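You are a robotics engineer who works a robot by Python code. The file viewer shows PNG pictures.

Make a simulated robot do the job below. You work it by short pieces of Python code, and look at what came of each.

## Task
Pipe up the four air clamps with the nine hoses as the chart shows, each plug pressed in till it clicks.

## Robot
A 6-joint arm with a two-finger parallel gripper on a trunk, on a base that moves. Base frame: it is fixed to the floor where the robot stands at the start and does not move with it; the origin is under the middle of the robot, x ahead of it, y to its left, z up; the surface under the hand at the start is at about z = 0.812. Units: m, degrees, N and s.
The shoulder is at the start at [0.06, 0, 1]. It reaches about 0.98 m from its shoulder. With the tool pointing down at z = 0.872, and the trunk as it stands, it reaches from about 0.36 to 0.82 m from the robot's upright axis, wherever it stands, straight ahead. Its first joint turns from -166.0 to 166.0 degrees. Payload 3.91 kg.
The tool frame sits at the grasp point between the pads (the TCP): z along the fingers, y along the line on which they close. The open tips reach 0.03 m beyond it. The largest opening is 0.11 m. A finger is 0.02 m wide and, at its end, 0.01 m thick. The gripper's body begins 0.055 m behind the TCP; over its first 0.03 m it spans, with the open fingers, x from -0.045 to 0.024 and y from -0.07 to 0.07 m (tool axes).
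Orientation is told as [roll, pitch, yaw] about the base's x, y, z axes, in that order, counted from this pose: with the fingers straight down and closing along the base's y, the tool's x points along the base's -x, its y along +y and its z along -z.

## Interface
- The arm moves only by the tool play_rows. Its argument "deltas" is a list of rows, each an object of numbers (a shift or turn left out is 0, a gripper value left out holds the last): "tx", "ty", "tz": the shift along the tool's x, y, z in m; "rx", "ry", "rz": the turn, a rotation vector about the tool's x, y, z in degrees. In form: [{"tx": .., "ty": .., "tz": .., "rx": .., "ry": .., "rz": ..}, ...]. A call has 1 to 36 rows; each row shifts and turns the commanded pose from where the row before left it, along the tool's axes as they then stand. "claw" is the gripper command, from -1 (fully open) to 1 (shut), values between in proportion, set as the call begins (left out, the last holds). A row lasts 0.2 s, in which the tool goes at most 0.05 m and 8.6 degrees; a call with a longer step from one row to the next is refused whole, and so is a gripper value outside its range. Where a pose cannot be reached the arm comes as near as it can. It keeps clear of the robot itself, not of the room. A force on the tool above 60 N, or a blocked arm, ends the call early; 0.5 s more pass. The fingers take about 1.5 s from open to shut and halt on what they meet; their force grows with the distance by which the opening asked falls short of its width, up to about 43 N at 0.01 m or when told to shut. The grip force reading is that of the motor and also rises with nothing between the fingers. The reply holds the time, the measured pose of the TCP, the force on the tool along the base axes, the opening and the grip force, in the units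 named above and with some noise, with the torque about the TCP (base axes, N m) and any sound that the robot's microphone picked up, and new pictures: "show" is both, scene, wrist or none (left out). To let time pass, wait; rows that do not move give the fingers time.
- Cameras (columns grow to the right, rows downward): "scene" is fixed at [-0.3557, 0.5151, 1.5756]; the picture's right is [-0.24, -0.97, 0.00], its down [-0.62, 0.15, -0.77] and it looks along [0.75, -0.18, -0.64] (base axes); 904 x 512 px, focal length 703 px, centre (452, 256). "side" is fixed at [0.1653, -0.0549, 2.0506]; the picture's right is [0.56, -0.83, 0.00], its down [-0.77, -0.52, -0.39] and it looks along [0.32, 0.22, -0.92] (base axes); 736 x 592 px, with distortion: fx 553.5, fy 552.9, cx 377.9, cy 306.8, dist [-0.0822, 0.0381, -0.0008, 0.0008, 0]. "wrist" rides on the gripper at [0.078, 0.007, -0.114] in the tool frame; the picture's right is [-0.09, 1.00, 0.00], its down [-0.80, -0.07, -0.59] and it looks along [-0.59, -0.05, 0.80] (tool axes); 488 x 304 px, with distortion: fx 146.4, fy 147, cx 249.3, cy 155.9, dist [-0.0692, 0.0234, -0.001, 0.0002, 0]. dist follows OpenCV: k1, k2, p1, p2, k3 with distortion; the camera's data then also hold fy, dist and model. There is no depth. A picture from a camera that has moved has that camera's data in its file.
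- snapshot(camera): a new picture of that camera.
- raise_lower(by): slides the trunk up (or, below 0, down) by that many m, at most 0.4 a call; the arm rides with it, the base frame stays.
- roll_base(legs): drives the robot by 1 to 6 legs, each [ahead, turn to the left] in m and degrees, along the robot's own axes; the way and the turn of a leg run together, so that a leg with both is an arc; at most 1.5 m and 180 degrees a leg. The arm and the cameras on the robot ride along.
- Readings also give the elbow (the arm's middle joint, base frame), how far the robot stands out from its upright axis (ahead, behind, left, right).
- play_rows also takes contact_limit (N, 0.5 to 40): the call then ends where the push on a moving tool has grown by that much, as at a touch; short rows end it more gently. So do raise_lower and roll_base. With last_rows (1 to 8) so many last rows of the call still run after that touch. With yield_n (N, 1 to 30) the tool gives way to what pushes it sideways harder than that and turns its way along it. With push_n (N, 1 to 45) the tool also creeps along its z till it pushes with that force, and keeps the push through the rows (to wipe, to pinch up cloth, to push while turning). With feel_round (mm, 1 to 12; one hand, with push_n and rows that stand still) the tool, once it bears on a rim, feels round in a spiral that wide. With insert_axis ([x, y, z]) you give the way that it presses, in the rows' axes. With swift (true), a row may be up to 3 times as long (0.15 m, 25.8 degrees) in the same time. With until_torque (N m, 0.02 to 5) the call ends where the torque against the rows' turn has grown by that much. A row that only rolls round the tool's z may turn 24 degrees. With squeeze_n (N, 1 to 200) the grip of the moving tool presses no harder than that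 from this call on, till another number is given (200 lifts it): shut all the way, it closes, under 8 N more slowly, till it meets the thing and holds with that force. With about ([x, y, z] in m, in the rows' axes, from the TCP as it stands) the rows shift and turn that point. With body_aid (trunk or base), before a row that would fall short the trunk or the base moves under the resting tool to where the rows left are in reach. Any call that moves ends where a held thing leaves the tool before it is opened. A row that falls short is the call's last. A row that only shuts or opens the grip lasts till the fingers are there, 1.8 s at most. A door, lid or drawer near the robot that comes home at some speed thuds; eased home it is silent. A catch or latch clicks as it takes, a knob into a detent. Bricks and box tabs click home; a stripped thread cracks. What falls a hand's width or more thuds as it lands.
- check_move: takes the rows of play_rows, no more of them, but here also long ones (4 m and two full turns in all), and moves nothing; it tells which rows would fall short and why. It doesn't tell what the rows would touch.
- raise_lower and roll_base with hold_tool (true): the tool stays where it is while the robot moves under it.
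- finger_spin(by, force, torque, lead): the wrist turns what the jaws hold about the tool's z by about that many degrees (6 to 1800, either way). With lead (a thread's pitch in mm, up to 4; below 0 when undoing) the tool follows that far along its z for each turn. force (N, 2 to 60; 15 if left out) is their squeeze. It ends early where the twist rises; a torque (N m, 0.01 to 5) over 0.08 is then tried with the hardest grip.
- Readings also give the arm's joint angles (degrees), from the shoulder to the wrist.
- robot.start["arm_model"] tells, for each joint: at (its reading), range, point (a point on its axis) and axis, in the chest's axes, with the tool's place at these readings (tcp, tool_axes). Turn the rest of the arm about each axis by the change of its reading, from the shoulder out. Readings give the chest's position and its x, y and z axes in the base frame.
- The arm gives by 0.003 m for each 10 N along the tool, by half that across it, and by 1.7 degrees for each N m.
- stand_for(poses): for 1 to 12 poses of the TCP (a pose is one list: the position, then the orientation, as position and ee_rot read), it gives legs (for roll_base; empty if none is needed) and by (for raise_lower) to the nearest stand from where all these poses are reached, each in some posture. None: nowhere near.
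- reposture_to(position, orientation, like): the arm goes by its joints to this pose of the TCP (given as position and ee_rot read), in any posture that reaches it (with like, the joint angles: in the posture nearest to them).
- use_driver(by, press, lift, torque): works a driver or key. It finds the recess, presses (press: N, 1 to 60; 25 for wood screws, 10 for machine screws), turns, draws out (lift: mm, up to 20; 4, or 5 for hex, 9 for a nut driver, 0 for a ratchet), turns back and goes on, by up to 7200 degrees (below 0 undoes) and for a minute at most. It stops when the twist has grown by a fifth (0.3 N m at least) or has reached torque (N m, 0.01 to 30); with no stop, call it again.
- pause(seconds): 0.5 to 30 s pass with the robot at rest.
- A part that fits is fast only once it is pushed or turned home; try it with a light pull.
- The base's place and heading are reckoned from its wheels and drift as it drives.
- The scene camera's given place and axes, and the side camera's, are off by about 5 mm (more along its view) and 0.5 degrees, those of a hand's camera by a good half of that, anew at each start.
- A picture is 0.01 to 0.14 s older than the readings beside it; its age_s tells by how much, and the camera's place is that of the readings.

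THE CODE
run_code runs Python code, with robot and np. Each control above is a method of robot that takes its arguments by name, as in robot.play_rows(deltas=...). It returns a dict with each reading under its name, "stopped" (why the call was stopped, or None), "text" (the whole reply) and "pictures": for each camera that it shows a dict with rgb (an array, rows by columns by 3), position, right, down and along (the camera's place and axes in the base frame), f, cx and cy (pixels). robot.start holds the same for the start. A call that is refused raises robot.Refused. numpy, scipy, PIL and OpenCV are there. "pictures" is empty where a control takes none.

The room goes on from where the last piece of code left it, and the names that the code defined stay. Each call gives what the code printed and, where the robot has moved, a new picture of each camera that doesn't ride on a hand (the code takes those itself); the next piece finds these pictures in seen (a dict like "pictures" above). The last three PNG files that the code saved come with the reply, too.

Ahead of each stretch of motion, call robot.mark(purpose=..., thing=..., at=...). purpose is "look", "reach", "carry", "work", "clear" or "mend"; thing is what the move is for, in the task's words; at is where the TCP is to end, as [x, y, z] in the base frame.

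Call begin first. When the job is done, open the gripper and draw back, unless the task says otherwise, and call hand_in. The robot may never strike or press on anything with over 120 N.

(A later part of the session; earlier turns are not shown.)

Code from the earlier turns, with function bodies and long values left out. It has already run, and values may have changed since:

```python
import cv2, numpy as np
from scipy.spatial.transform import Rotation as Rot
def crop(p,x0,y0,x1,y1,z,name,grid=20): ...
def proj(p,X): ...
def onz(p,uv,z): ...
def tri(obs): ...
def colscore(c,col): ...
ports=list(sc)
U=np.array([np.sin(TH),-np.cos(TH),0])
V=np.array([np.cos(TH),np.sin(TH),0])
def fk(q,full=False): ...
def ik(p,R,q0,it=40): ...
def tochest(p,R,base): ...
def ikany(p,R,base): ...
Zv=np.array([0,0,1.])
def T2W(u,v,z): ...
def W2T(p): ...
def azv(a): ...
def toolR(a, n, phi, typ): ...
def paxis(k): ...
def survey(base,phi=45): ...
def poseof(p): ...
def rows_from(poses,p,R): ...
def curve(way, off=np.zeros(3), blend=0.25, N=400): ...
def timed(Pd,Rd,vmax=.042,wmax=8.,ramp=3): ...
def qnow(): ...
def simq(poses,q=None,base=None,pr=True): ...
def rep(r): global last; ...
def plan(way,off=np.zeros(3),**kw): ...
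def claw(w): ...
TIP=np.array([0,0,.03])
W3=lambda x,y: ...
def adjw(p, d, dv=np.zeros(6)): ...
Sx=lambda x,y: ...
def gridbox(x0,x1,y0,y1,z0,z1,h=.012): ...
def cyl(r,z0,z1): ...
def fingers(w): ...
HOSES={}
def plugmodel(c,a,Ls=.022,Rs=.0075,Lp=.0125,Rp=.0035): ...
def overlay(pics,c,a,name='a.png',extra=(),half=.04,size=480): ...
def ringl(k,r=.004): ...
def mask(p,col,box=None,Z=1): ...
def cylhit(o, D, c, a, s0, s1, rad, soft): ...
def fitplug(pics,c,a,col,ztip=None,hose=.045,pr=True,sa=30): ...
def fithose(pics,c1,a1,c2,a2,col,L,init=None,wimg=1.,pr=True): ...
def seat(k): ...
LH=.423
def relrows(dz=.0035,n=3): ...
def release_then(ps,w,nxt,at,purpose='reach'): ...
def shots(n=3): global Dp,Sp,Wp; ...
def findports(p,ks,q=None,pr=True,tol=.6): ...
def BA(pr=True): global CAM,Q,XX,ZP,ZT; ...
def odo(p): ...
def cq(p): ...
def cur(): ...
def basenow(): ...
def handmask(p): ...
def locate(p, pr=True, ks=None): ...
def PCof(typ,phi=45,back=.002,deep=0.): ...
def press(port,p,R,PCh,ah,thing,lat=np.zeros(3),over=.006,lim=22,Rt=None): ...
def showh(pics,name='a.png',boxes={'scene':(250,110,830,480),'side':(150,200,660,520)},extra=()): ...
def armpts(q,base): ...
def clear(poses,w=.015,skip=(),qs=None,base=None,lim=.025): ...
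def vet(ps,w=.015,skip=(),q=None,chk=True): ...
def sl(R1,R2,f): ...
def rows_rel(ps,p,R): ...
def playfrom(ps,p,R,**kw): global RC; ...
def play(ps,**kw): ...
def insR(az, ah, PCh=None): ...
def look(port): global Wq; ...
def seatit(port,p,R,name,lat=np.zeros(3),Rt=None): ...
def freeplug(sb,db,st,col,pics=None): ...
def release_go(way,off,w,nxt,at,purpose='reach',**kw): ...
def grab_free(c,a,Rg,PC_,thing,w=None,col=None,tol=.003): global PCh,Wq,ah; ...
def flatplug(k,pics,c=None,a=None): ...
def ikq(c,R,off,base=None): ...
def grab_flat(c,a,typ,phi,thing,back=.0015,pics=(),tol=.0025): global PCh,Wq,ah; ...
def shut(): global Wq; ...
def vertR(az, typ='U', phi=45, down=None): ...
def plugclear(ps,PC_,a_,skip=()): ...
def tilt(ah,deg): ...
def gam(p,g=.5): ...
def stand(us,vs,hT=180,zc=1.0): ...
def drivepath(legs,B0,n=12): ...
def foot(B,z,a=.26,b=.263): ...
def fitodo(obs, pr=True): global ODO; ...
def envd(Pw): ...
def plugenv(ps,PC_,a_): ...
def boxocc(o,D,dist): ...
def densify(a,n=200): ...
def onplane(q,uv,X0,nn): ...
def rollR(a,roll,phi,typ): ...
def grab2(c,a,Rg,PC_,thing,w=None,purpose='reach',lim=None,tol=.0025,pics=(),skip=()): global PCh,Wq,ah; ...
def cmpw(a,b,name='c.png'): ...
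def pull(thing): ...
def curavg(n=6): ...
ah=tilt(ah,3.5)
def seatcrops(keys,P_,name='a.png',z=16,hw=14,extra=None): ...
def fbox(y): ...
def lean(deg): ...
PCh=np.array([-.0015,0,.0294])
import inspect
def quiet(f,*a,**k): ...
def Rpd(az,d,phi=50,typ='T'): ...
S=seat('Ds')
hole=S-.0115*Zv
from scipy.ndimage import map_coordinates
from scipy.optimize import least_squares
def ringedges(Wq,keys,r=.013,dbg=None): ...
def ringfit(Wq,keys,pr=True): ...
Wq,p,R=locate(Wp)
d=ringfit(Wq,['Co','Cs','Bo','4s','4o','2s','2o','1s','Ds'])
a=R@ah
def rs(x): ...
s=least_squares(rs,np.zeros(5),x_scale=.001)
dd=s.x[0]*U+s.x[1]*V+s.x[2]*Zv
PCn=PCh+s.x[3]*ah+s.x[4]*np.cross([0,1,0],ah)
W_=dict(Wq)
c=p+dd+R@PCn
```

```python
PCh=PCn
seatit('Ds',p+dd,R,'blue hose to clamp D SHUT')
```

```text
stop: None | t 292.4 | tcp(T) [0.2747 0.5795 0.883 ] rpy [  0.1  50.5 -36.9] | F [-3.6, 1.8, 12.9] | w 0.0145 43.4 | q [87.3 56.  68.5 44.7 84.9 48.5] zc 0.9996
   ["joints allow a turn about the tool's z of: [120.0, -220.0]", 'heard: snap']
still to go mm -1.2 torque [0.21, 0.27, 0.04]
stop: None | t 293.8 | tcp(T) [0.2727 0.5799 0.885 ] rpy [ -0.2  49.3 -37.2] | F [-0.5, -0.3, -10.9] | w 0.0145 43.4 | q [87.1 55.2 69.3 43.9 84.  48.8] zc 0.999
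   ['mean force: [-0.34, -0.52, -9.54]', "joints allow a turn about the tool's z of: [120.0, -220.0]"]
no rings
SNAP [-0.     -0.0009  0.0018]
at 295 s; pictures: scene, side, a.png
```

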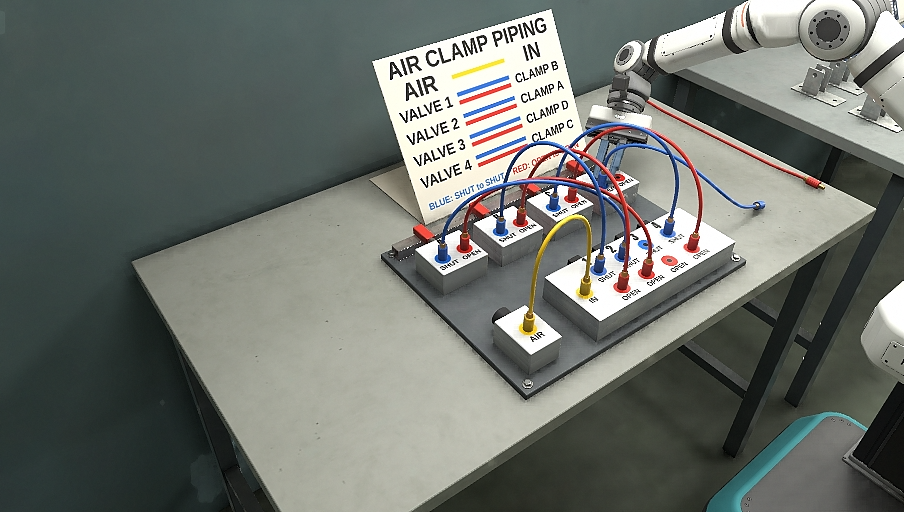

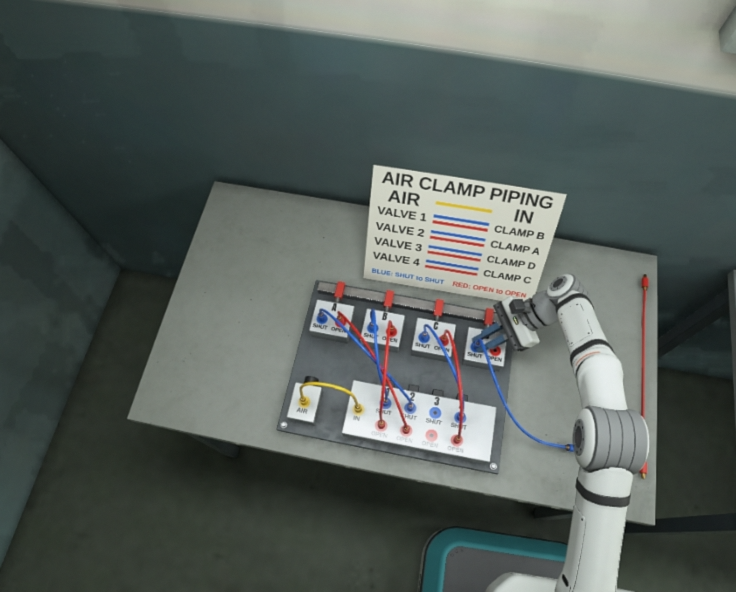

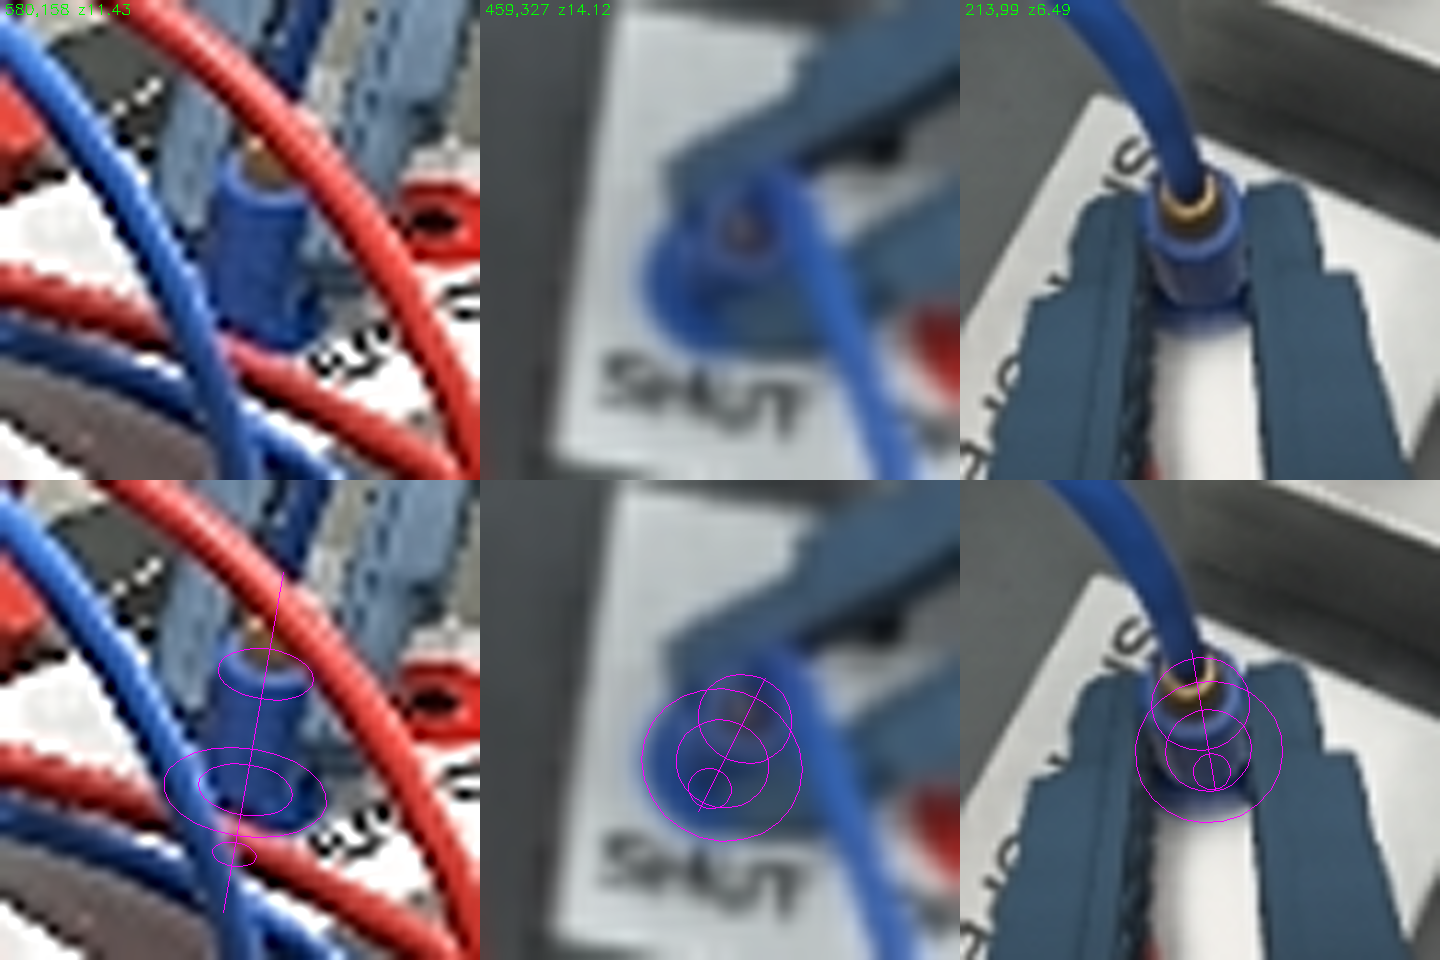

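```python
shots(); Wq,p,R=locate(Wp)
d=ringfit(Wq,['Co','Cs','Bo','4s','4o','2s','2o','1s','Ds'])
Wq=dict(Wq); Wq['position']=Wq['position']+d
crop(Sp,730,185,780,225,18,'a.png',10)
crop(Dp,545,428,595,468,18,'b.png',10)
crop(Wp,40,205,120,285,11,'c.png',10)
```

```text
no rings
edges {'Co': 20, 'Cs': 12, 'Bo': 16, '4s': 22, '4o': 13, '2s': 20, '2o': 23, '1s': 15} d(T) mm [-0.6  1.1 -0.5] r 13.0 rms 0.23
at 295 s; pictures: a.png, b.png, c.png
```

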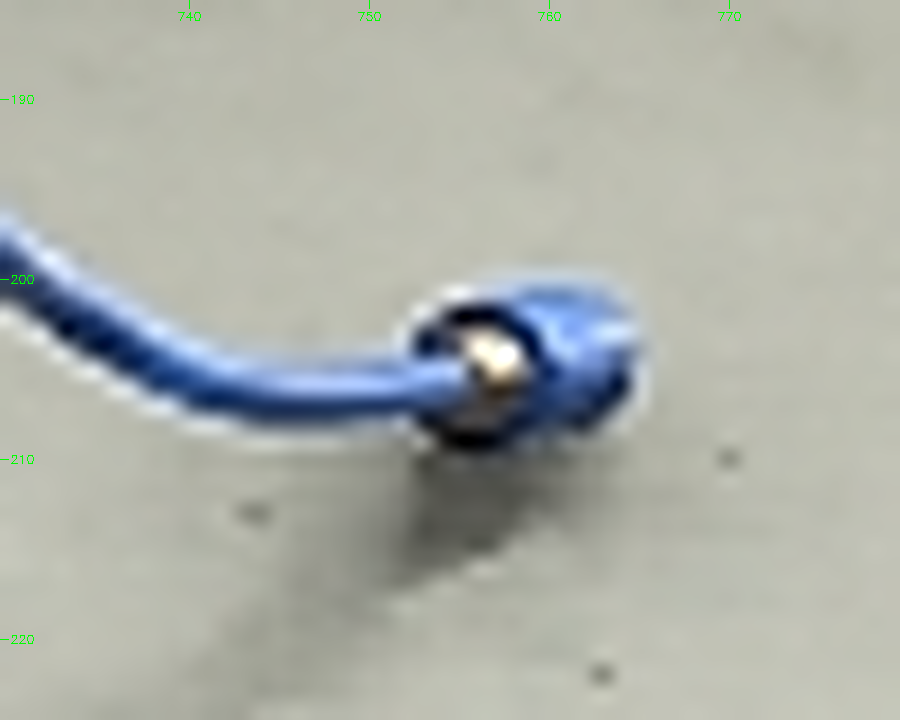

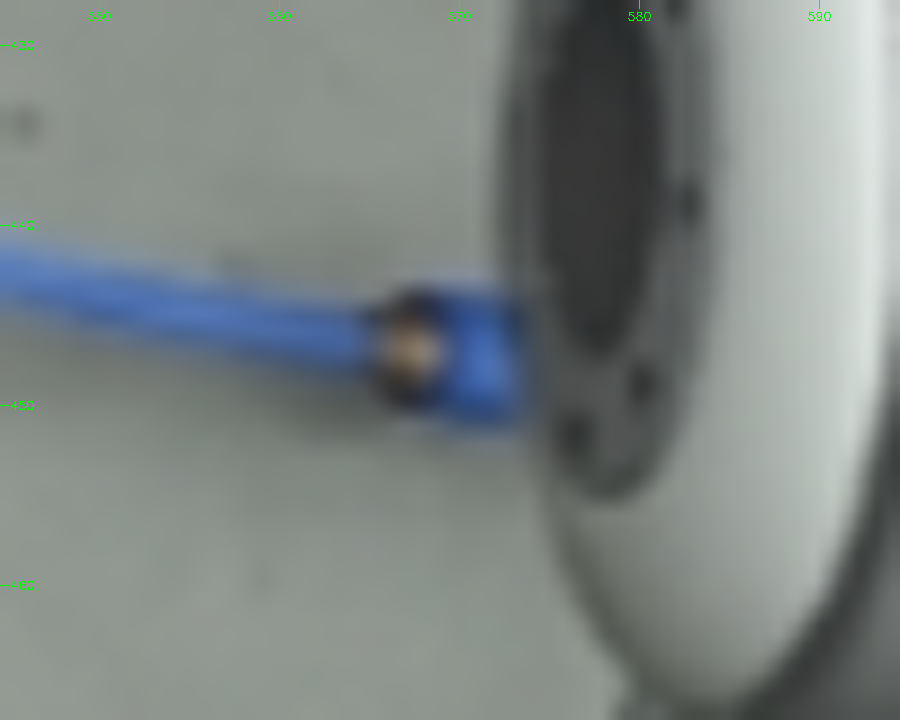

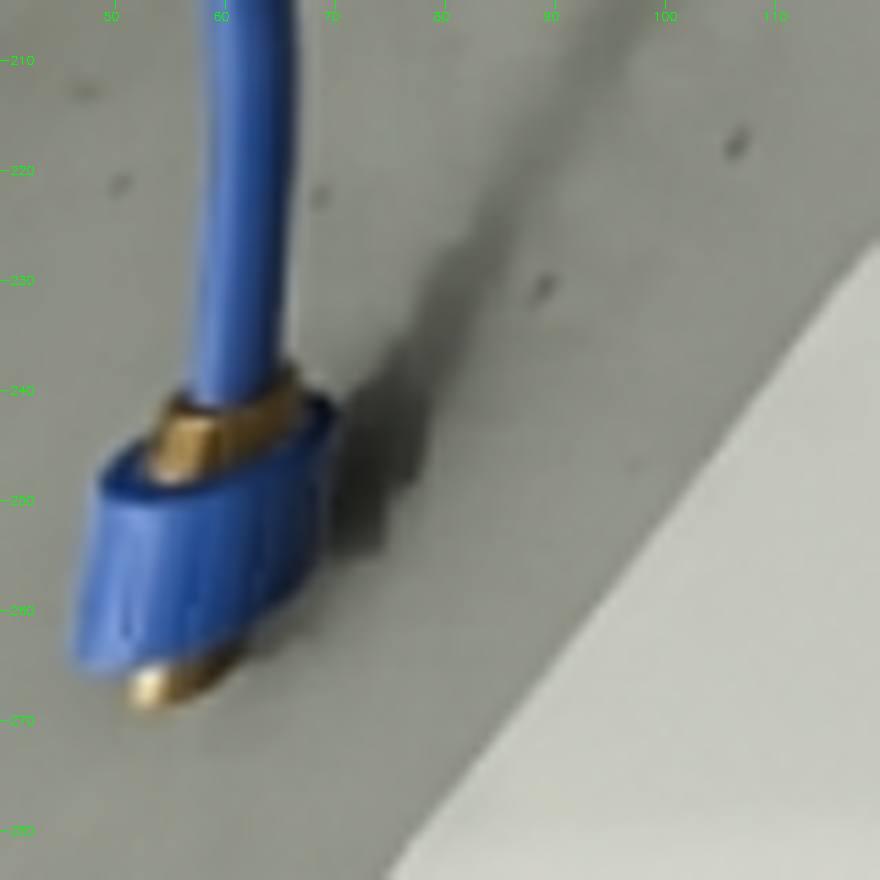

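```python
c2,_=tri([(cq(Sp),(758.5,204.7)),(cq(Dp),(572,447.6)),(Wq,(58,252))]); print(W2T(c2),_)
a2=azv(5)*np.cos(np.radians(18))-Zv*np.sin(np.radians(18))
c2,a2=fitplug([Sp,Wq],c2,a2,'b',ztip=.8008,hose=.02)
overlay([Sp,Dp,Wq],c2,a2,'a.png')
HOSES['b4']=fithose([Sp,Dp],seat('Ds'),-Zv,c2,a2,'b',LH)
showh([Sp,Dp],'b.png')
S=seat('3s')
for typ,phi,back in (('T',55,0),('T',60,.001),('T',65,.002),('U',50,0),('U',55,0),('U',60,.001),('U',65,.002),('U',70,.002)):
    PC_,at_,nt_=PCof(typ,phi,back,.0065)
    Rg_=toolR(a2,Zv,phi,typ)
    print(typ,phi,'grasp',ikq(c2,Rg_,PC_),quiet(clear,[(c2-Rg_@PC_,Rg_)],w=.027,skip=('b4',))[1])
    for az in (-90,-95,-100):
        Ri=insR(az,at_)
        print('    ',az,ikq(S,Ri,PC_),quiet(clear,[(S+h*Zv-Ri@PC_,Ri) for h in (0,.012,.024)],w=.015,skip=('b4',))[1])
```

```text
[0.5014 0.3922 0.8121] [array([-0.2,  0.3]), array([ 0.2, -0.1]), array([-0.5,  0.1])]
plug [0.5016 0.3932 0.8115] az 6.1 down 20.3 lowest 0.8007 cost 11.2
apex [0.2766 0.4951 0.9643] len 0.423
T 55 grasp (array([ 88.,  25., 128., -31.,  30., 115.]), 19) clear {'fing': (0.0021, 'table', 0)} hoses {}
     -90 (array([  42.,   26.,  135., -116.,   45.,  -21.]), 12) clear {'body': (0.0282, 'valve', 0), 'fing': (0.0031, 'valve', 0)} hoses {('r1', 'body'): (0.007, 0), ('r3', 'body'): (-0.001, 0), ('r3', 'fing'): (0.024, 2)}
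     -95 (array([  40.,   27.,  133., -108.,   46.,  -24.]), 14) clear {'body': (0.0276, 'valve', 0), 'fing': (0.0031, 'valve', 0)} hoses {('r1', 'body'): (0.001, 0), ('r3', 'body'): (0.003, 0), ('r1', 'fing'): (0.024, 0)}
     -100 (array([  39.,   28.,  130., -100.,   48.,  -26.]), 17) clear {'body': (0.0268, 'valve', 0), 'fing': (0.0031, 'valve', 0)} hoses {('r1', 'body'): (0.001, 1), ('r3', 'body'): (0.007, 0), ('r1', 'fing'): (0.02, 0)}
T 60 grasp (array([ 91.,  24., 128., -21.,  28., 104.]), 19) clear {'fing': (0.0026, 'table', 0)} hoses {}
     -90 (array([  40.,   29.,  136., -119.,   51.,  -16.]), 11) clear {'body': (0.0201, 'valve', 0), 'fing': (0.0016, 'valve', 0)} hoses {('r1', 'body'): (0.009, 0), ('r3', 'body'): (0.003, 0), ('r3', 'fing'): (0.025, 2)}
     -95 (array([  39.,   30.,  133., -111.,   52.,  -18.]), 14) clear {'body': (0.0191, 'valve', 0), 'fing': (0.0016, 'valve', 0)} hoses {('r1', 'body'): (0.003, 0), ('r3', 'body'): (0.007, 0), ('r1', 'fing'): (0.024, 0)}
     -100 (array([  38.,   31.,  131., -104.,   54.,  -21.]), 16) clear {'body': (0.0179, 'valve', 0), 'fing': (0.0016, 'valve', 0)} hoses {('r1', 'body'): (0.001, 0), ('r3', 'body'): (0.013, 0), ('r1', 'fing'): (0.019, 0)}
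T 65 grasp (array([ 94.,  24., 128., -10.,  28.,  91.]), 19) clear {'fing': (0.0031, 'table', 0)} hoses {}
     -90 (array([  39.,   32.,  137., -121.,   58.,  -11.]), 10) clear {'body': (0.0136, 'valve', 0), 'fing': (0.0002, 'valve', 0)} hoses {('r1', 'body'): (0.012, 0), ('r3', 'body'): (0.008, 0)}
     -95 (array([  38.,   32.,  134., -114.,   59.,  -14.]), 13) clear {'body': (0.012, 'valve', 0), 'fing': (0.0002, 'valve', 0)} hoses {('r1', 'body'): (0.007, 0), ('r3', 'body'): (0.012, 0), ('r1', 'fing'): (0.024, 0)}
     -100 (array([  36.,   33.,  131., -106.,   60.,  -16.]), 16) clear {'body': (0.01, 'valve', 0), 'fing': (0.0002, 'valve', 0)} hoses {('r1', 'body'): (0.002, 0), ('r3', 'body'): (0.018, 0), ('r1', 'fing'): (0.019, 0)}
U 50 grasp (array([ 85.,  26., 128., -39.,  32., -55.]), 19) clear {'fing': (0.0013, 'table', 0)} hoses {}
     -90 (array([  43.,   24.,  133., -111.,   38.,  153.]), 14) clear {'fing': (0.0036, 'valve', 0)} hoses {('r1', 'body'): (0.006, 0), ('r3', 'body'): (-0.0, 2), ('r3', 'fing'): (0.023, 2)}
     -95 (array([  42.,   25.,  131., -103.,   40.,  150.]), 16) clear {'fing': (0.0036, 'valve', 0)} hoses {('r1', 'body'): (0.001, 0), ('r3', 'body'): (0.001, 1)}
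     -100 (array([ 41.,  26., 129., -95.,  43., 147.]), 18) clear {'fing': (0.0036, 'valve', 0)} hoses {('r1', 'body'): (0.0, 1), ('r3', 'body'): (0.002, 0), ('r1', 'fing'): (0.021, 0)}
U 55 grasp (array([ 88.,  25., 128., -31.,  30., -65.]), 19) clear {'fing': (0.0021, 'table', 0)} hoses {}
     -90 (array([  42.,   26.,  135., -116.,   45.,  159.]), 12) clear {'fing': (0.0031, 'valve', 0)} hoses {('r1', 'body'): (0.007, 0), ('r3', 'body'): (-0.001, 0), ('r3', 'fing'): (0.024, 2)}
     -95 (array([  40.,   27.,  133., -108.,   46.,  156.]), 14) clear {'fing': (0.0031, 'valve', 0)} hoses {('r1', 'body'): (0.001, 0), ('r3', 'body'): (0.003, 0), ('r1', 'fing'): (0.024, 0)}
     -100 (array([  39.,   28.,  130., -100.,   48.,  154.]), 17) clear {'fing': (0.0031, 'valve', 0)} hoses {('r1', 'body'): (0.001, 1), ('r3', 'body'): (0.007, 0), ('r1', 'fing'): (0.02, 0)}
U 60 grasp (array([ 91.,  24., 128., -21.,  28., -76.]), 19) clear {'fing': (0.0026, 'table', 0)} hoses {}
     -90 (array([  40.,   29.,  136., -119.,   51.,  165.]), 7) clear {'body': (0.032, 'valve', 0), 'fing': (0.0016, 'valve', 0)} hoses {('r1', 'body'): (0.009, 0), ('r3', 'body'): (0.003, 0), ('r3', 'fing'): (0.025, 2)}
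     -95 (array([  39.,   30.,  133., -111.,   52.,  162.]), 10) clear {'body': (0.032, 'valve', 0), 'fing': (0.0016, 'valve', 0)} hoses {('r1', 'body'): (0.003, 0), ('r3', 'body'): (0.007, 0), ('r1', 'fing'): (0.024, 0)}
     -100 (array([  38.,   31.,  131., -104.,   54.,  159.]), 13) clear {'body': (0.032, 'valve', 0), 'fing': (0.0016, 'valve', 0)} hoses {('r1', 'body'): (0.001, 0), ('r3', 'body'): (0.013, 0), ('r1', 'fing'): (0.019, 0)}
U 65 grasp (array([ 94.,  24., 128., -10.,  28., -89.]), 19) clear {'fing': (0.0031, 'table', 0)} hoses {}
     -90 (array([  39.,   32.,  137., -121.,   58.,  169.]), 3) clear {'body': (0.0234, 'valve', 0), 'cam': (0.0392, 'table', 0), 'fing': (0.0002, 'valve', 0)} hoses {('r1', 'body'): (0.012, 0), ('r3', 'body'): (0.008, 0)}
     -95 (array([  37.,   32.,  134., -114.,   59.,  166.]), 6) clear {'body': (0.0234, 'valve', 0), 'cam': (0.0392, 'table', 0), 'fing': (0.0002, 'valve', 0)} hoses {('r1', 'body'): (0.007, 0), ('r3', 'body'): (0.012, 0), ('r1', 'fing'): (0.024, 0)}
     -100 (array([  36.,   33.,  131., -106.,   60.,  164.]), 8) clear {'body': (0.0234, 'valve', 0), 'cam': (0.039, 'table', 0), 'fing': (0.0002, 'valve', 0)} hoses {('r1', 'body'): (0.002, 0), ('r3', 'body'): (0.018, 0), ('r1', 'fing'): (0.019, 0)}
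U 70 grasp (array([  97.,   25.,  127.,    1.,   28., -101.]), 20) clear {'fing': (0.0039, 'table', 0)} hoses {}
     -90 (array([  38.,   35.,  137., -123.,   65.,  172.]), 0) clear {'body': (0.0158, 'valve', 0), 'cam': (0.0255, 'table', 0), 'fing': (-0.0001, 'valve', 0)} hoses {('r1', 'body'): (0.015, 0), ('r3', 'body'): (0.013, 1)}
     -95 (array([  36.,   35.,  134., -115.,   65.,  170.]), 2) clear {'body': (0.0158, 'valve', 0), 'cam': (0.0256, 'table', 0), 'fing': (-0.0001, 'valve', 0)} hoses {('r1', 'body'): (0.011, 0), ('r3', 'body'): (0.017, 0), ('r1', 'fing'): (0.024, 0)}
     -100 (array([  35.,   36.,  132., -108.,   66.,  168.]), 4) clear {'body': (0.0158, 'valve', 0), 'cam': (0.0254, 'table', 0), 'fing': (-0.0001, 'valve', 0)} hoses {('r1', 'body'): (0.006, 0), ('r3', 'body'): (0.023, 1), ('r1', 'fing'): (0.019, 0)}
at 295 s; pictures: a.png, b.png
```

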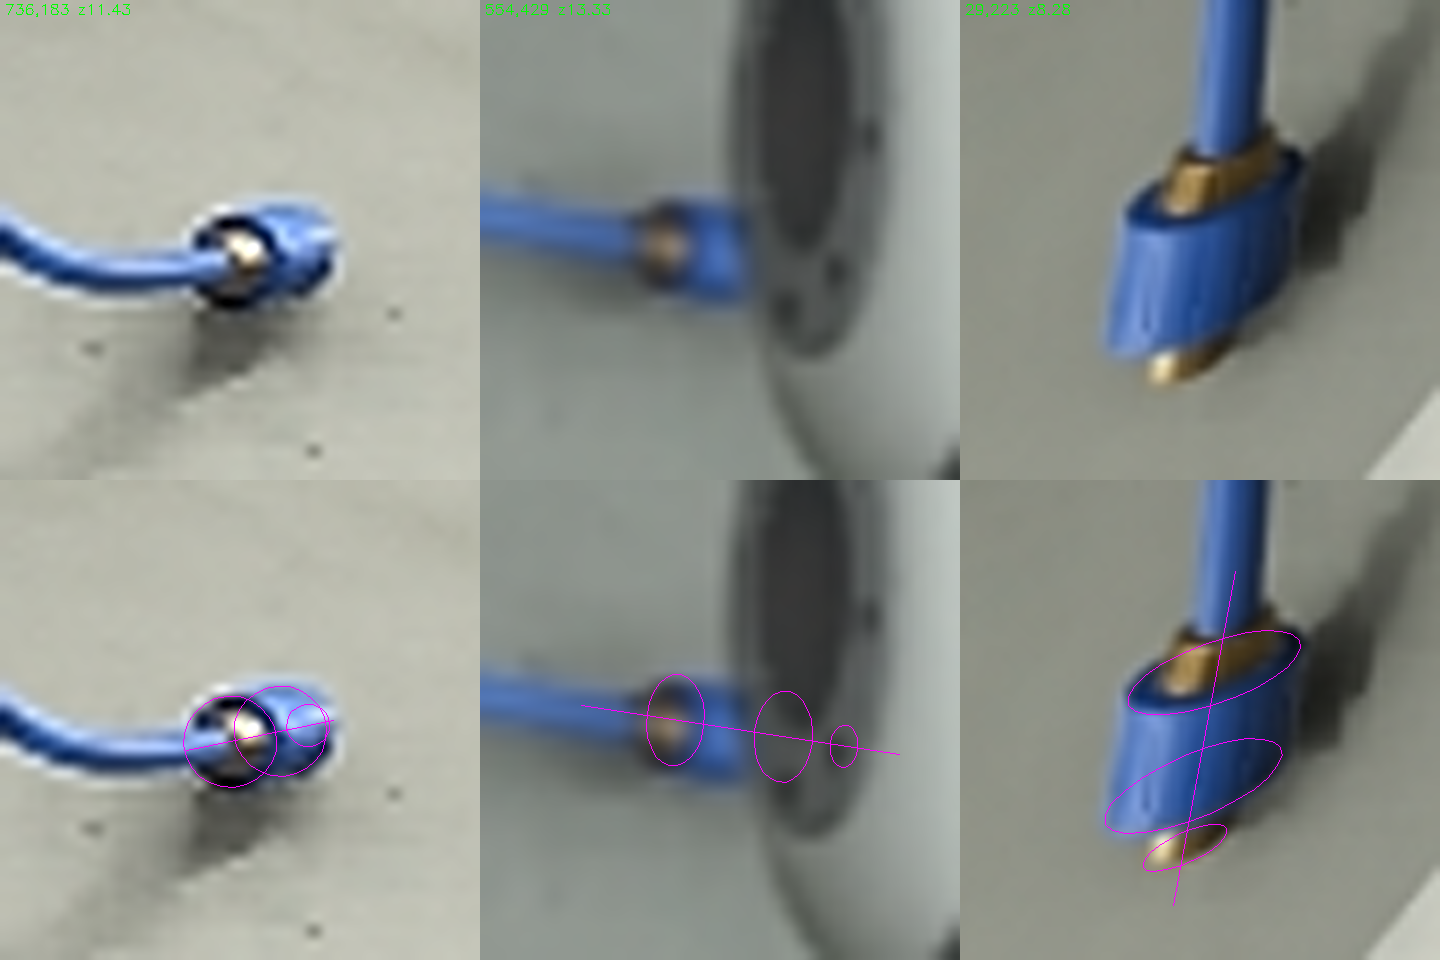

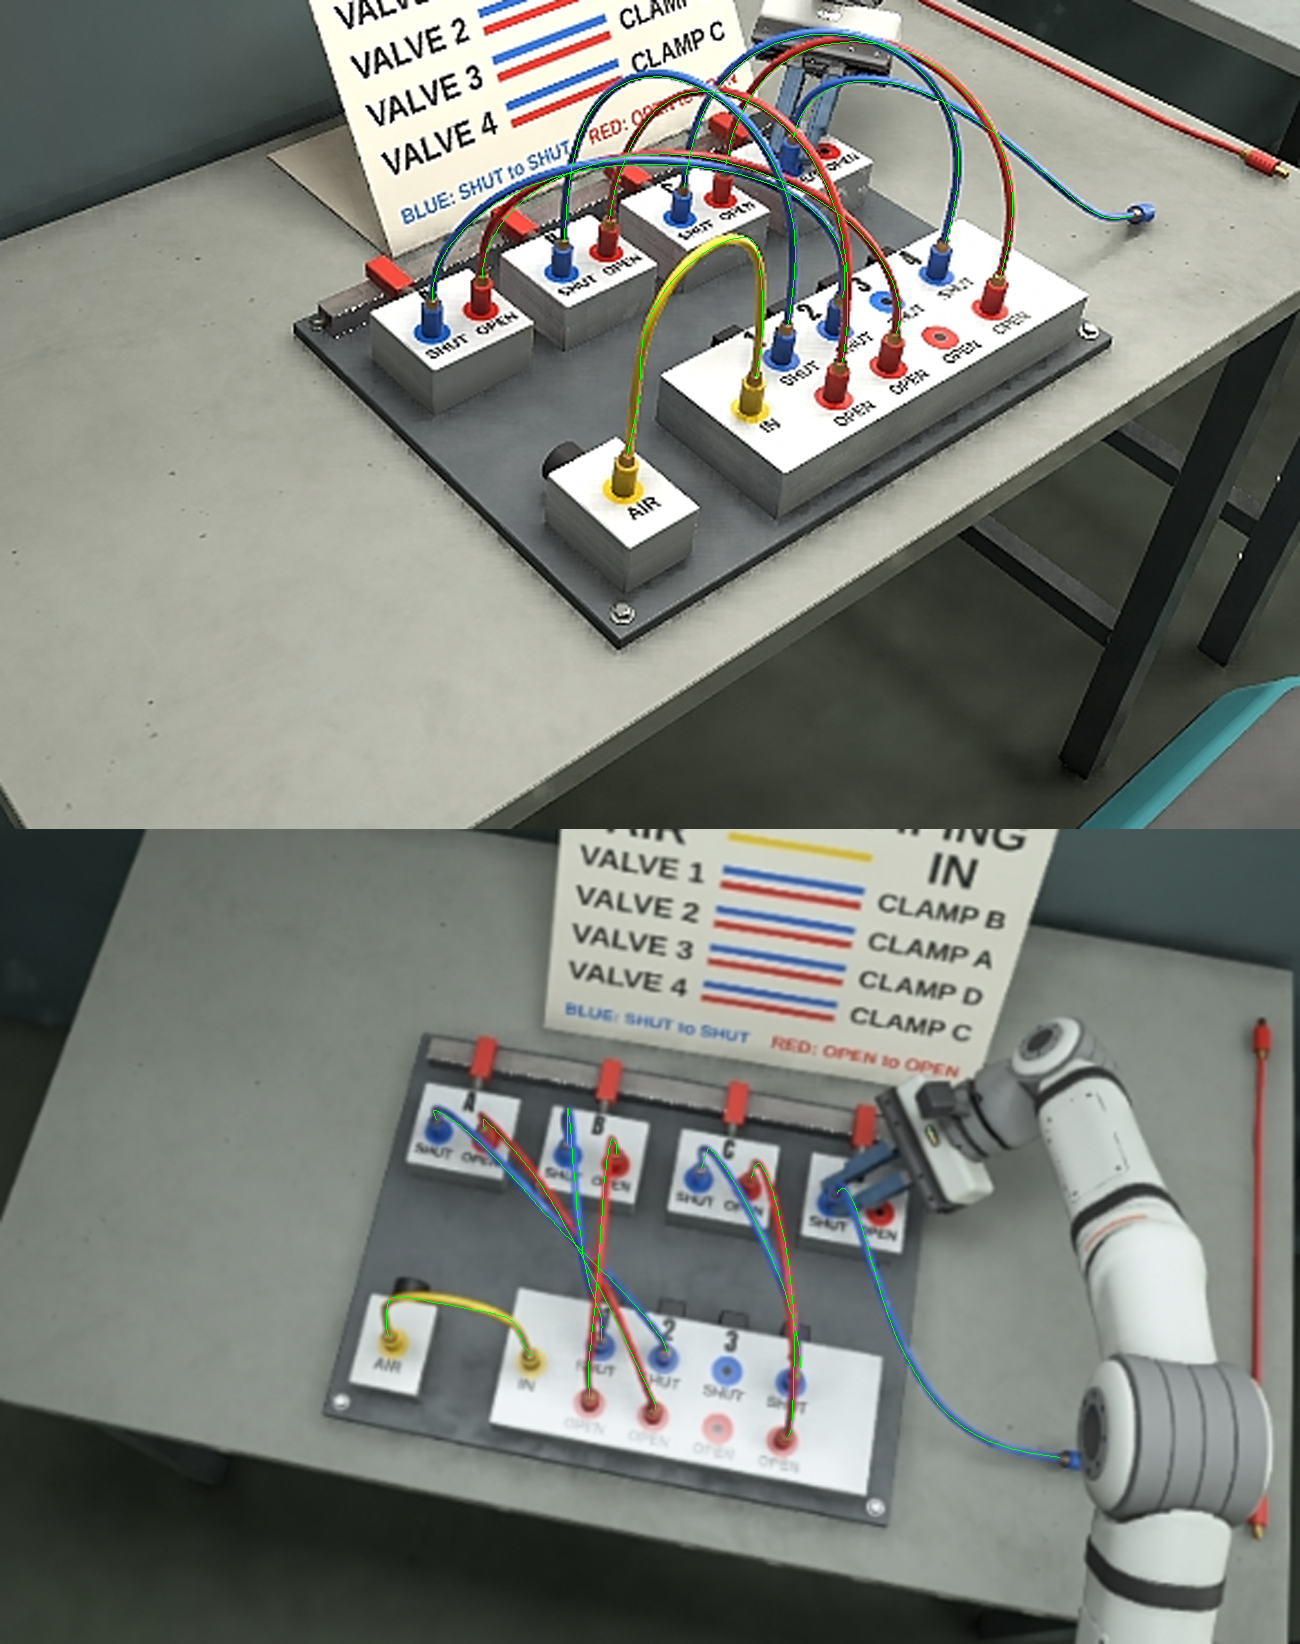

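```python
PC,at,nt=PCof('U',60,0.,.0065); print(PC,at)
Rg=toolR(a2,Zv,60,'U')
p,R=cur(); c0=p+R@PCh
wayA=[(c0+.04*azv(30)+.035*Zv,R),(T2W(.38,.57,.97),sl(R,Rg,.35)),(T2W(.48,.45,.935),sl(R,Rg,.88)),(c2-.04*Rg[:,2],Rg)]
psA=plan(wayA,PC,vmax=.028,wmax=7.5)
rA=vet(psA,w=.027,skip=('Ds',))
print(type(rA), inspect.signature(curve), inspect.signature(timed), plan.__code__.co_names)
print(np.round(rA[-1]) if rA is not None else None)
```

```text
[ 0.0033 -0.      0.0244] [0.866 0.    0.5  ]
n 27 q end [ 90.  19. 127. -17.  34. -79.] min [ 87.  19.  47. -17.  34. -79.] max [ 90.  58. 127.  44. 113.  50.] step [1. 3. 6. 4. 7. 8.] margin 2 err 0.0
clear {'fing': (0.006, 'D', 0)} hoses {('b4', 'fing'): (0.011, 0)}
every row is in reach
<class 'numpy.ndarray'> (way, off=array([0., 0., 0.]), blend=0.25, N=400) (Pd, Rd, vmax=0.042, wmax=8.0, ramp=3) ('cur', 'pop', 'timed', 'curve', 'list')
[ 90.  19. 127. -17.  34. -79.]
at 295 s; pictures: scene, side
```

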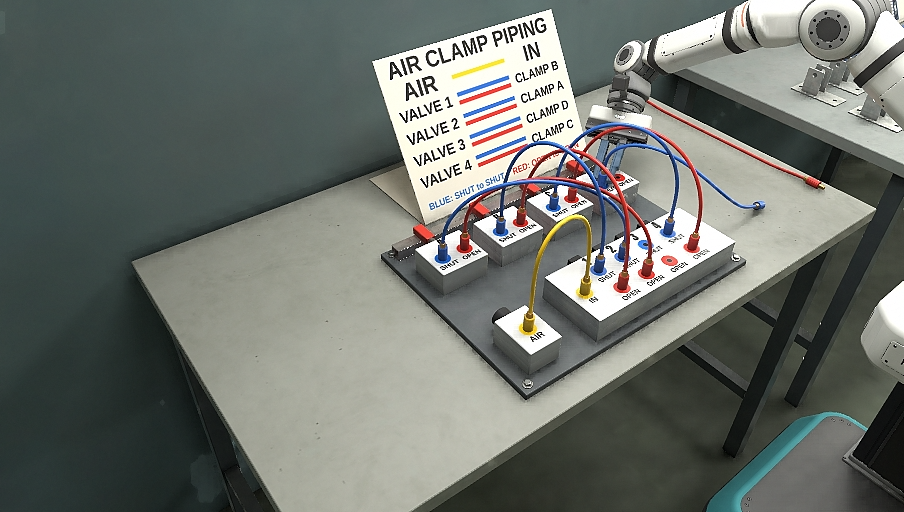

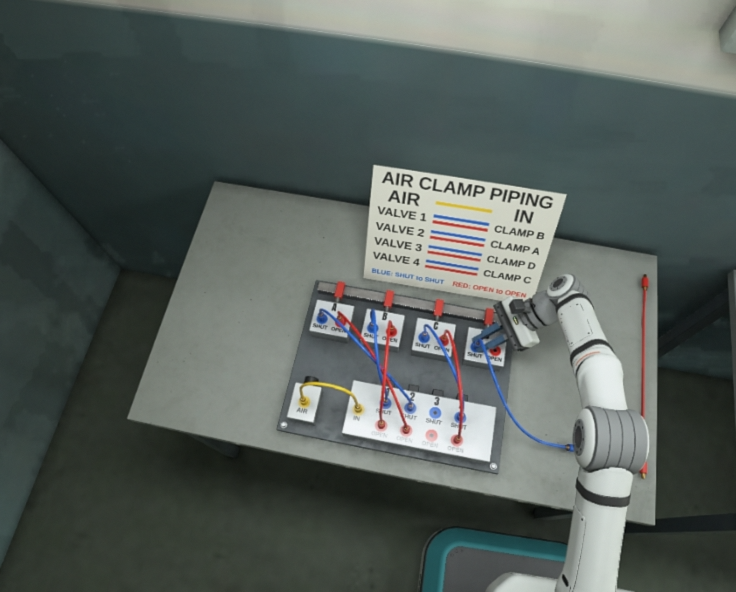

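```python
def st(R1,R2,f,ft=None,sign=None):
    ft=f if ft is None else ft
    z1,z2=R1[:,2],R2[:,2]; ax=np.cross(z1,z2); s=np.linalg.norm(ax); ang=np.arctan2(s,z1@z2); ax=ax/max(s,1e-9)
    Rs=Rot.from_rotvec(ax*ang).as_matrix()@R1
    tw=Rot.from_matrix(Rs.T@R2).as_rotvec()[2]
    if sign is not None and tw*sign<0: tw+=sign*2*np.pi
    return Rot.from_rotvec(ax*ang*f).as_matrix()@R1@Rot.from_rotvec([0,0,tw*ft]).as_matrix()
wayA=[(c0+.04*azv(30)+.035*Zv,R),(T2W(.375,.56,.955),st(R,Rg,.33,.28)),(T2W(.44,.49,.94),st(R,Rg,.7,.62)),(T2W(.485,.42,.90),st(R,Rg,.97,.93)),(c2-.04*Rg[:,2],Rg)]
psA=plan(wayA,PC,vmax=.028,wmax=7.5)
rA=vet(psA,w=.027,skip=('Ds',))
S=seat('3s'); Ri=insR(-94,at)
def carry3(c,Rg,PC,at,phi=60):
    Ri=insR(-94,at)
    return [(c,Rg),(c+.07*Zv-.012*U-.008*V,Rpd(-4,22,phi,'U')),(T2W(.415,.335,.96),Rpd(-45,30,phi,'U')),(T2W(.30,.305,1.0),Rpd(-85,45,phi,'U')),(T2W(.205,.30,.985),Rpd(-98,68,phi,'U')),(T2W(.184,.325,.925),Rpd(-95,88,phi,'U')),(T2W(.185,.372,.90),Ri),(S+.024*Zv,Ri)]
wayB=carry3(c2,Rg,PC,at)
psB=list(timed(*curve(wayB,PC),vmax=.024,wmax=6))
qg=ikq(c2,Rg,PC)[0]
qs=vet(psB,w=.015,skip=('b4',),q=qg,chk=False)
plugclear(psB,PC,at,skip=('b4',)); plugenv(psB,PC,at)
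for (pp,RR),q in zip(psB,qs):
    c=pp+RR@PC; print(np.round(W2T(c),3),np.round(q),round(float(np.linalg.norm(c-seat('Ds'))),3))
```

```text
n 27 q end [ 90.  19. 127. -17.  34. -79.] min [ 87.  18.  64. -17.  34. -79.] max [ 92.  55. 127.  44.  90.  50.] step [1. 2. 4. 3. 4. 7.] margin 20 err 0.0
clear {'fing': (0.0061, 'D', 0)} hoses {('b4', 'fing'): (0.011, 0)}
every row is in reach
n 31 q end [  39.   26.  134. -110.   51.  158.] min [  29.   -7.  126. -110.   29.  -76.] max [ 91.  26. 139.   1.  52. 158.] step [ 6.  5.  2. 13.  4. 18.] margin 8 err 0.0
clear {'fing': (0.0084, 'table', 0)} hoses {('r1', 'body'): (0.015, 30), ('r3', 'body'): (0.01, 30)}
  plug to room 0.012 valve row 28 | chart []
[0.501 0.393 0.817] [ 91.  24. 128. -20.  29. -76.] 0.308
[0.498 0.391 0.83 ] [ 91.  22. 128. -18.  31. -76.] 0.305
[0.495 0.389 0.851] [ 90.  19. 127. -15.  35. -76.] 0.302
[0.49  0.386 0.874] [ 90.  16. 126. -13.  39. -74.] 0.3
[0.481 0.379 0.891] [ 89.  14. 126. -11.  41. -70.] 0.297
[0.47  0.372 0.902] [ 88.  12. 127.  -9.  43. -65.] 0.295
[0.46  0.365 0.913] [ 88.  10. 127.  -7.  45. -60.] 0.294
[0.449 0.358 0.924] [ 87.   8. 127.  -5.  46. -55.] 0.294
[0.439 0.351 0.935] [ 86.   6. 128.  -3.  47. -49.] 0.294
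[0.428 0.344 0.946] [ 85.   4. 128.  -2.  49. -43.] 0.296
[0.417 0.337 0.957] [ 83.   2. 128.  -0.  50. -37.] 0.298
[0.403 0.332 0.964] [ 81.   0. 129.   0.  49. -30.] 0.297
[0.387 0.328 0.97 ] [ 79.  -1. 130.   1.  48. -22.] 0.295
[0.371 0.324 0.975] [ 76.  -3. 131.   0.  46. -14.] 0.293
[0.355 0.319 0.981] [ 73.  -4. 131.  -1.  45.  -4.] 0.293
[0.339 0.315 0.986] [ 70.  -6. 132.  -3.  44.   6.] 0.294
[0.323 0.311 0.992] [ 66.  -7. 132.  -5.  43.  17.] 0.295
[0.307 0.307 0.997] [ 62.  -7. 132.  -8.  42.  28.] 0.298
[0.287 0.304 0.998] [ 57.  -7. 133. -15.  40.  43.] 0.298
[0.266 0.303 0.995] [ 51.  -7. 134. -26.  38.  59.] 0.296
[0.245 0.302 0.991] [ 45.  -5. 134. -37.  38.  77.] 0.295
[0.224 0.301 0.988] [ 39.  -2. 134. -48.  40.  94.] 0.296
[0.206 0.302 0.981] [ 34.   1. 134. -58.  43. 109.] 0.295
[0.198 0.309 0.965] [ 32.   5. 136. -70.  44. 123.] 0.284
[0.192 0.316 0.947] [ 30.  10. 138. -82.  46. 137.] 0.273
[0.186 0.325 0.929] [ 29.  15. 139. -92.  51. 148.] 0.261
[0.184 0.344 0.915] [ 31.  19. 138. -99.  52. 154.] 0.241
[0.185 0.365 0.904] [  34.   22.  137. -104.   52.  156.] 0.219
[0.185 0.385 0.897] [  37.   24.  136. -108.   52.  158.] 0.2
[0.186 0.398 0.894] [  38.   25.  134. -109.   51.  158.] 0.187
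[0.186 0.403 0.892] [  39.   26.  134. -110.   51.  158.] 0.182
at 295 s; pictures: scene, side
```

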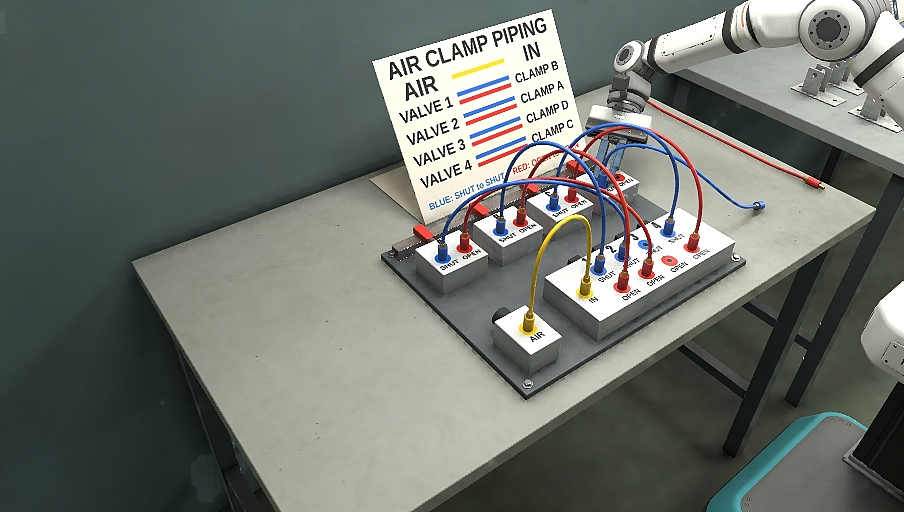

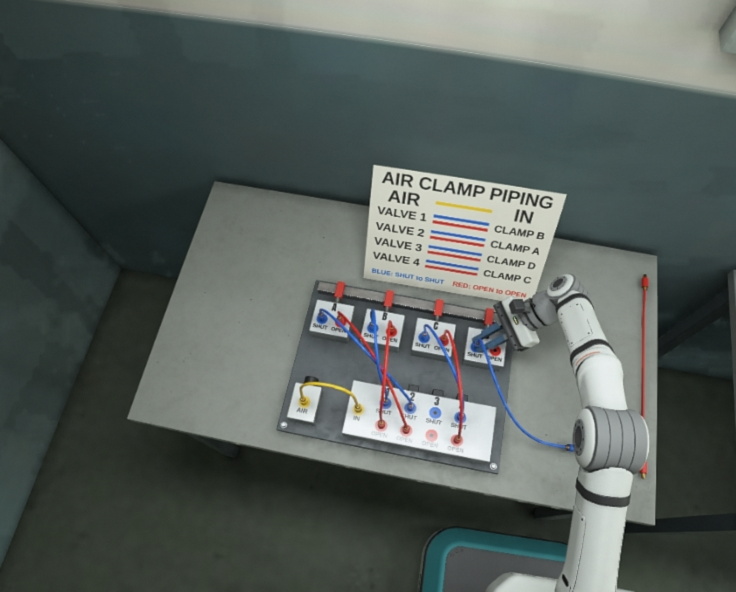

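```python
from scipy.spatial import cKDTree
def hosecheck(psB,PC,at,port,col,others,idx,H=None):
    Hs=[]
    for i in idx:
        pp,RR=psB[i]; c=pp+RR@PC; a=RR@at
        H,_=quiet(fithose,[Sp,Dp],seat(port),-Zv,c,a,col,LH,init=H,wimg=0.)
        Hs.append(H)
        T_=np.array([W2T(x) for x in H]); s=''
        for o in others:
            O=np.array([W2T(x) for x in HOSES[o]])
            D=np.linalg.norm(T_[:,None]-O[None],axis=2); j,k=np.unravel_index(D.argmin(),D.shape)
            s+=f' {o}: {D.min():.3f} d={np.round(T_[j]-O[k],3)}'
        t=np.diff(H,axis=0); ln=np.linalg.norm(t,axis=1); t/=ln[:,None]
        kap=np.linalg.norm(np.diff(t,axis=0),axis=1)/ln[1:]
        print(i,'apex',np.round(T_[T_[:,2].argmax()],3),'L',round(ln.sum(),3),'kmax',round(kap.max(),1),'kend',round(kap[-4:].mean(),1),s)
    return Hs
Hs=hosecheck(psB,PC,at,'Ds','b',['r3','b3','r1'],[0,5,10,14,17,19,20,21,22,23,24,25,26,28,30],HOSES['b4'])
```

```text
0 apex [0.298 0.488 0.977] L 0.423 kmax 12.3 kend 6.9  r3: 0.076 d=[0.076 0.    0.   ] b3: 0.101 d=[0.082 0.059 0.008] r1: 0.222 d=[0.184 0.118 0.035]
5 apex [0.295 0.474 1.025] L 0.423 kmax 10.7 kend 5.8  r3: 0.076 d=[0.076 0.    0.   ] b3: 0.095 d=[0.08  0.051 0.008] r1: 0.219 d=[0.182 0.116 0.039]
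10 apex [0.299 0.474 1.059] L 0.423 kmax 10.6 kend 4.2  r3: 0.076 d=[0.075 0.01  0.001] b3: 0.102 d=[0.086 0.053 0.016] r1: 0.229 d=[0.184 0.129 0.044]
14 apex [0.291 0.466 1.077] L 0.423 kmax 10.1 kend 1.9  r3: 0.076 d=[0.076 0.    0.   ] b3: 0.101 d=[0.085 0.041 0.036] r1: 0.230 d=[0.21  0.014 0.093]
17 apex [0.282 0.452 1.086] L 0.423 kmax 9.3 kend 1.0  r3: 0.076 d=[0.076 0.    0.   ] b3: 0.095 d=[0.079 0.019 0.05 ] r1: 0.203 d=[ 0.182 -0.038  0.082]
19 apex [0.261 0.445 1.087] L 0.423 kmax 9.0 kend 3.5  r3: 0.067 d=[ 0.039 -0.037  0.04 ] b3: 0.079 d=[0.059 0.005 0.052] r1: 0.170 d=[ 0.145 -0.046  0.075]
20 apex [0.249 0.433 1.086] L 0.423 kmax 8.7 kend 5.0  r3: 0.060 d=[ 0.02  -0.041  0.039] b3: 0.069 d=[0.047 0.    0.051] r1: 0.152 d=[ 0.125 -0.049  0.072]
21 apex [0.237 0.428 1.084] L 0.423 kmax 8.3 kend 6.6  r3: 0.054 d=[0.028 0.004 0.047] b3: 0.060 d=[0.041 0.004 0.043] r1: 0.135 d=[ 0.107 -0.054  0.063]
22 apex [0.226 0.423 1.08 ] L 0.423 kmax 8.2 kend 7.9  r3: 0.046 d=[0.026 0.006 0.038] b3: 0.051 d=[ 0.032 -0.001  0.04 ] r1: 0.119 d=[ 0.089 -0.054  0.057]
23 apex [0.221 0.427 1.074] L 0.423 kmax 8.4 kend 8.1  r3: 0.039 d=[0.017 0.002 0.035] b3: 0.044 d=[ 0.026 -0.004  0.035] r1: 0.103 d=[ 0.078 -0.047  0.048]
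24 apex [0.22  0.437 1.067] L 0.423 kmax 8.7 kend 8.3  r3: 0.032 d=[ 0.009 -0.002  0.03 ] b3: 0.036 d=[ 0.023 -0.002  0.028] r1: 0.088 d=[ 0.069 -0.04   0.037]
25 apex [0.217 0.44  1.06 ] L 0.423 kmax 8.9 kend 8.2  r3: 0.024 d=[0.006 0.001 0.024] b3: 0.029 d=[ 0.019 -0.005  0.021] r1: 0.073 d=[ 0.061 -0.031  0.026]
26 apex [0.217 0.452 1.059] L 0.423 kmax 10.0 kend 6.6  r3: 0.021 d=[-0.004 -0.007  0.02 ] b3: 0.025 d=[ 0.009 -0.009  0.022] r1: 0.061 d=[ 0.057 -0.012  0.019]
28 apex [0.218 0.474 1.061] L 0.423 kmax 12.2 kend 2.6  r3: 0.014 d=[-0.006 -0.003  0.012] b3: 0.014 d=[ 0.   -0.01  0.01] r1: 0.065 d=[0.057 0.03  0.008]
30 apex [0.221 0.489 1.062] L 0.423 kmax 13.2 kend 1.1  r3: 0.011 d=[-0.008 -0.006  0.006] b3: 0.007 d=[-0.003 -0.005  0.004] r1: 0.075 d=[0.057 0.048 0.003]
at 295 s; pictures: none, as the robot has not moved
```

```python
release_go(wayA,PC,.027,'second plug of the last blue hose',c2-Rg@PC,vmax=.028,wmax=7.5)
shots(); Wq,p,R=locate(Wp)
c2b,a2b=fitplug([Sp,Wq],c2,a2,'b',ztip=.8008,hose=.02)
overlay([Sp,Dp,Wq],c2b,a2b,'a.png')
crop(Wp,0,0,488,304,3,'b.png')
```

```text
stop: None | t 302.2 | tcp(T) [0.4897 0.3927 0.8735] rpy [ -0.1   9.7 118.9] | F [-0.7, -0.6, -1.1] | w 0.0264 0.1 | q [ 90.2  19.7 127.  -17.6  33.8 -79.3] zc 0.9995
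   ["joints allow a turn about the tool's z of: [250.0, -90.0]"]
no rings
plug [0.502  0.3921 0.8121] az 7.1 down 22.3 lowest 0.8008 cost 9.0
at 302 s; pictures: scene, side, a.png, b.png
```

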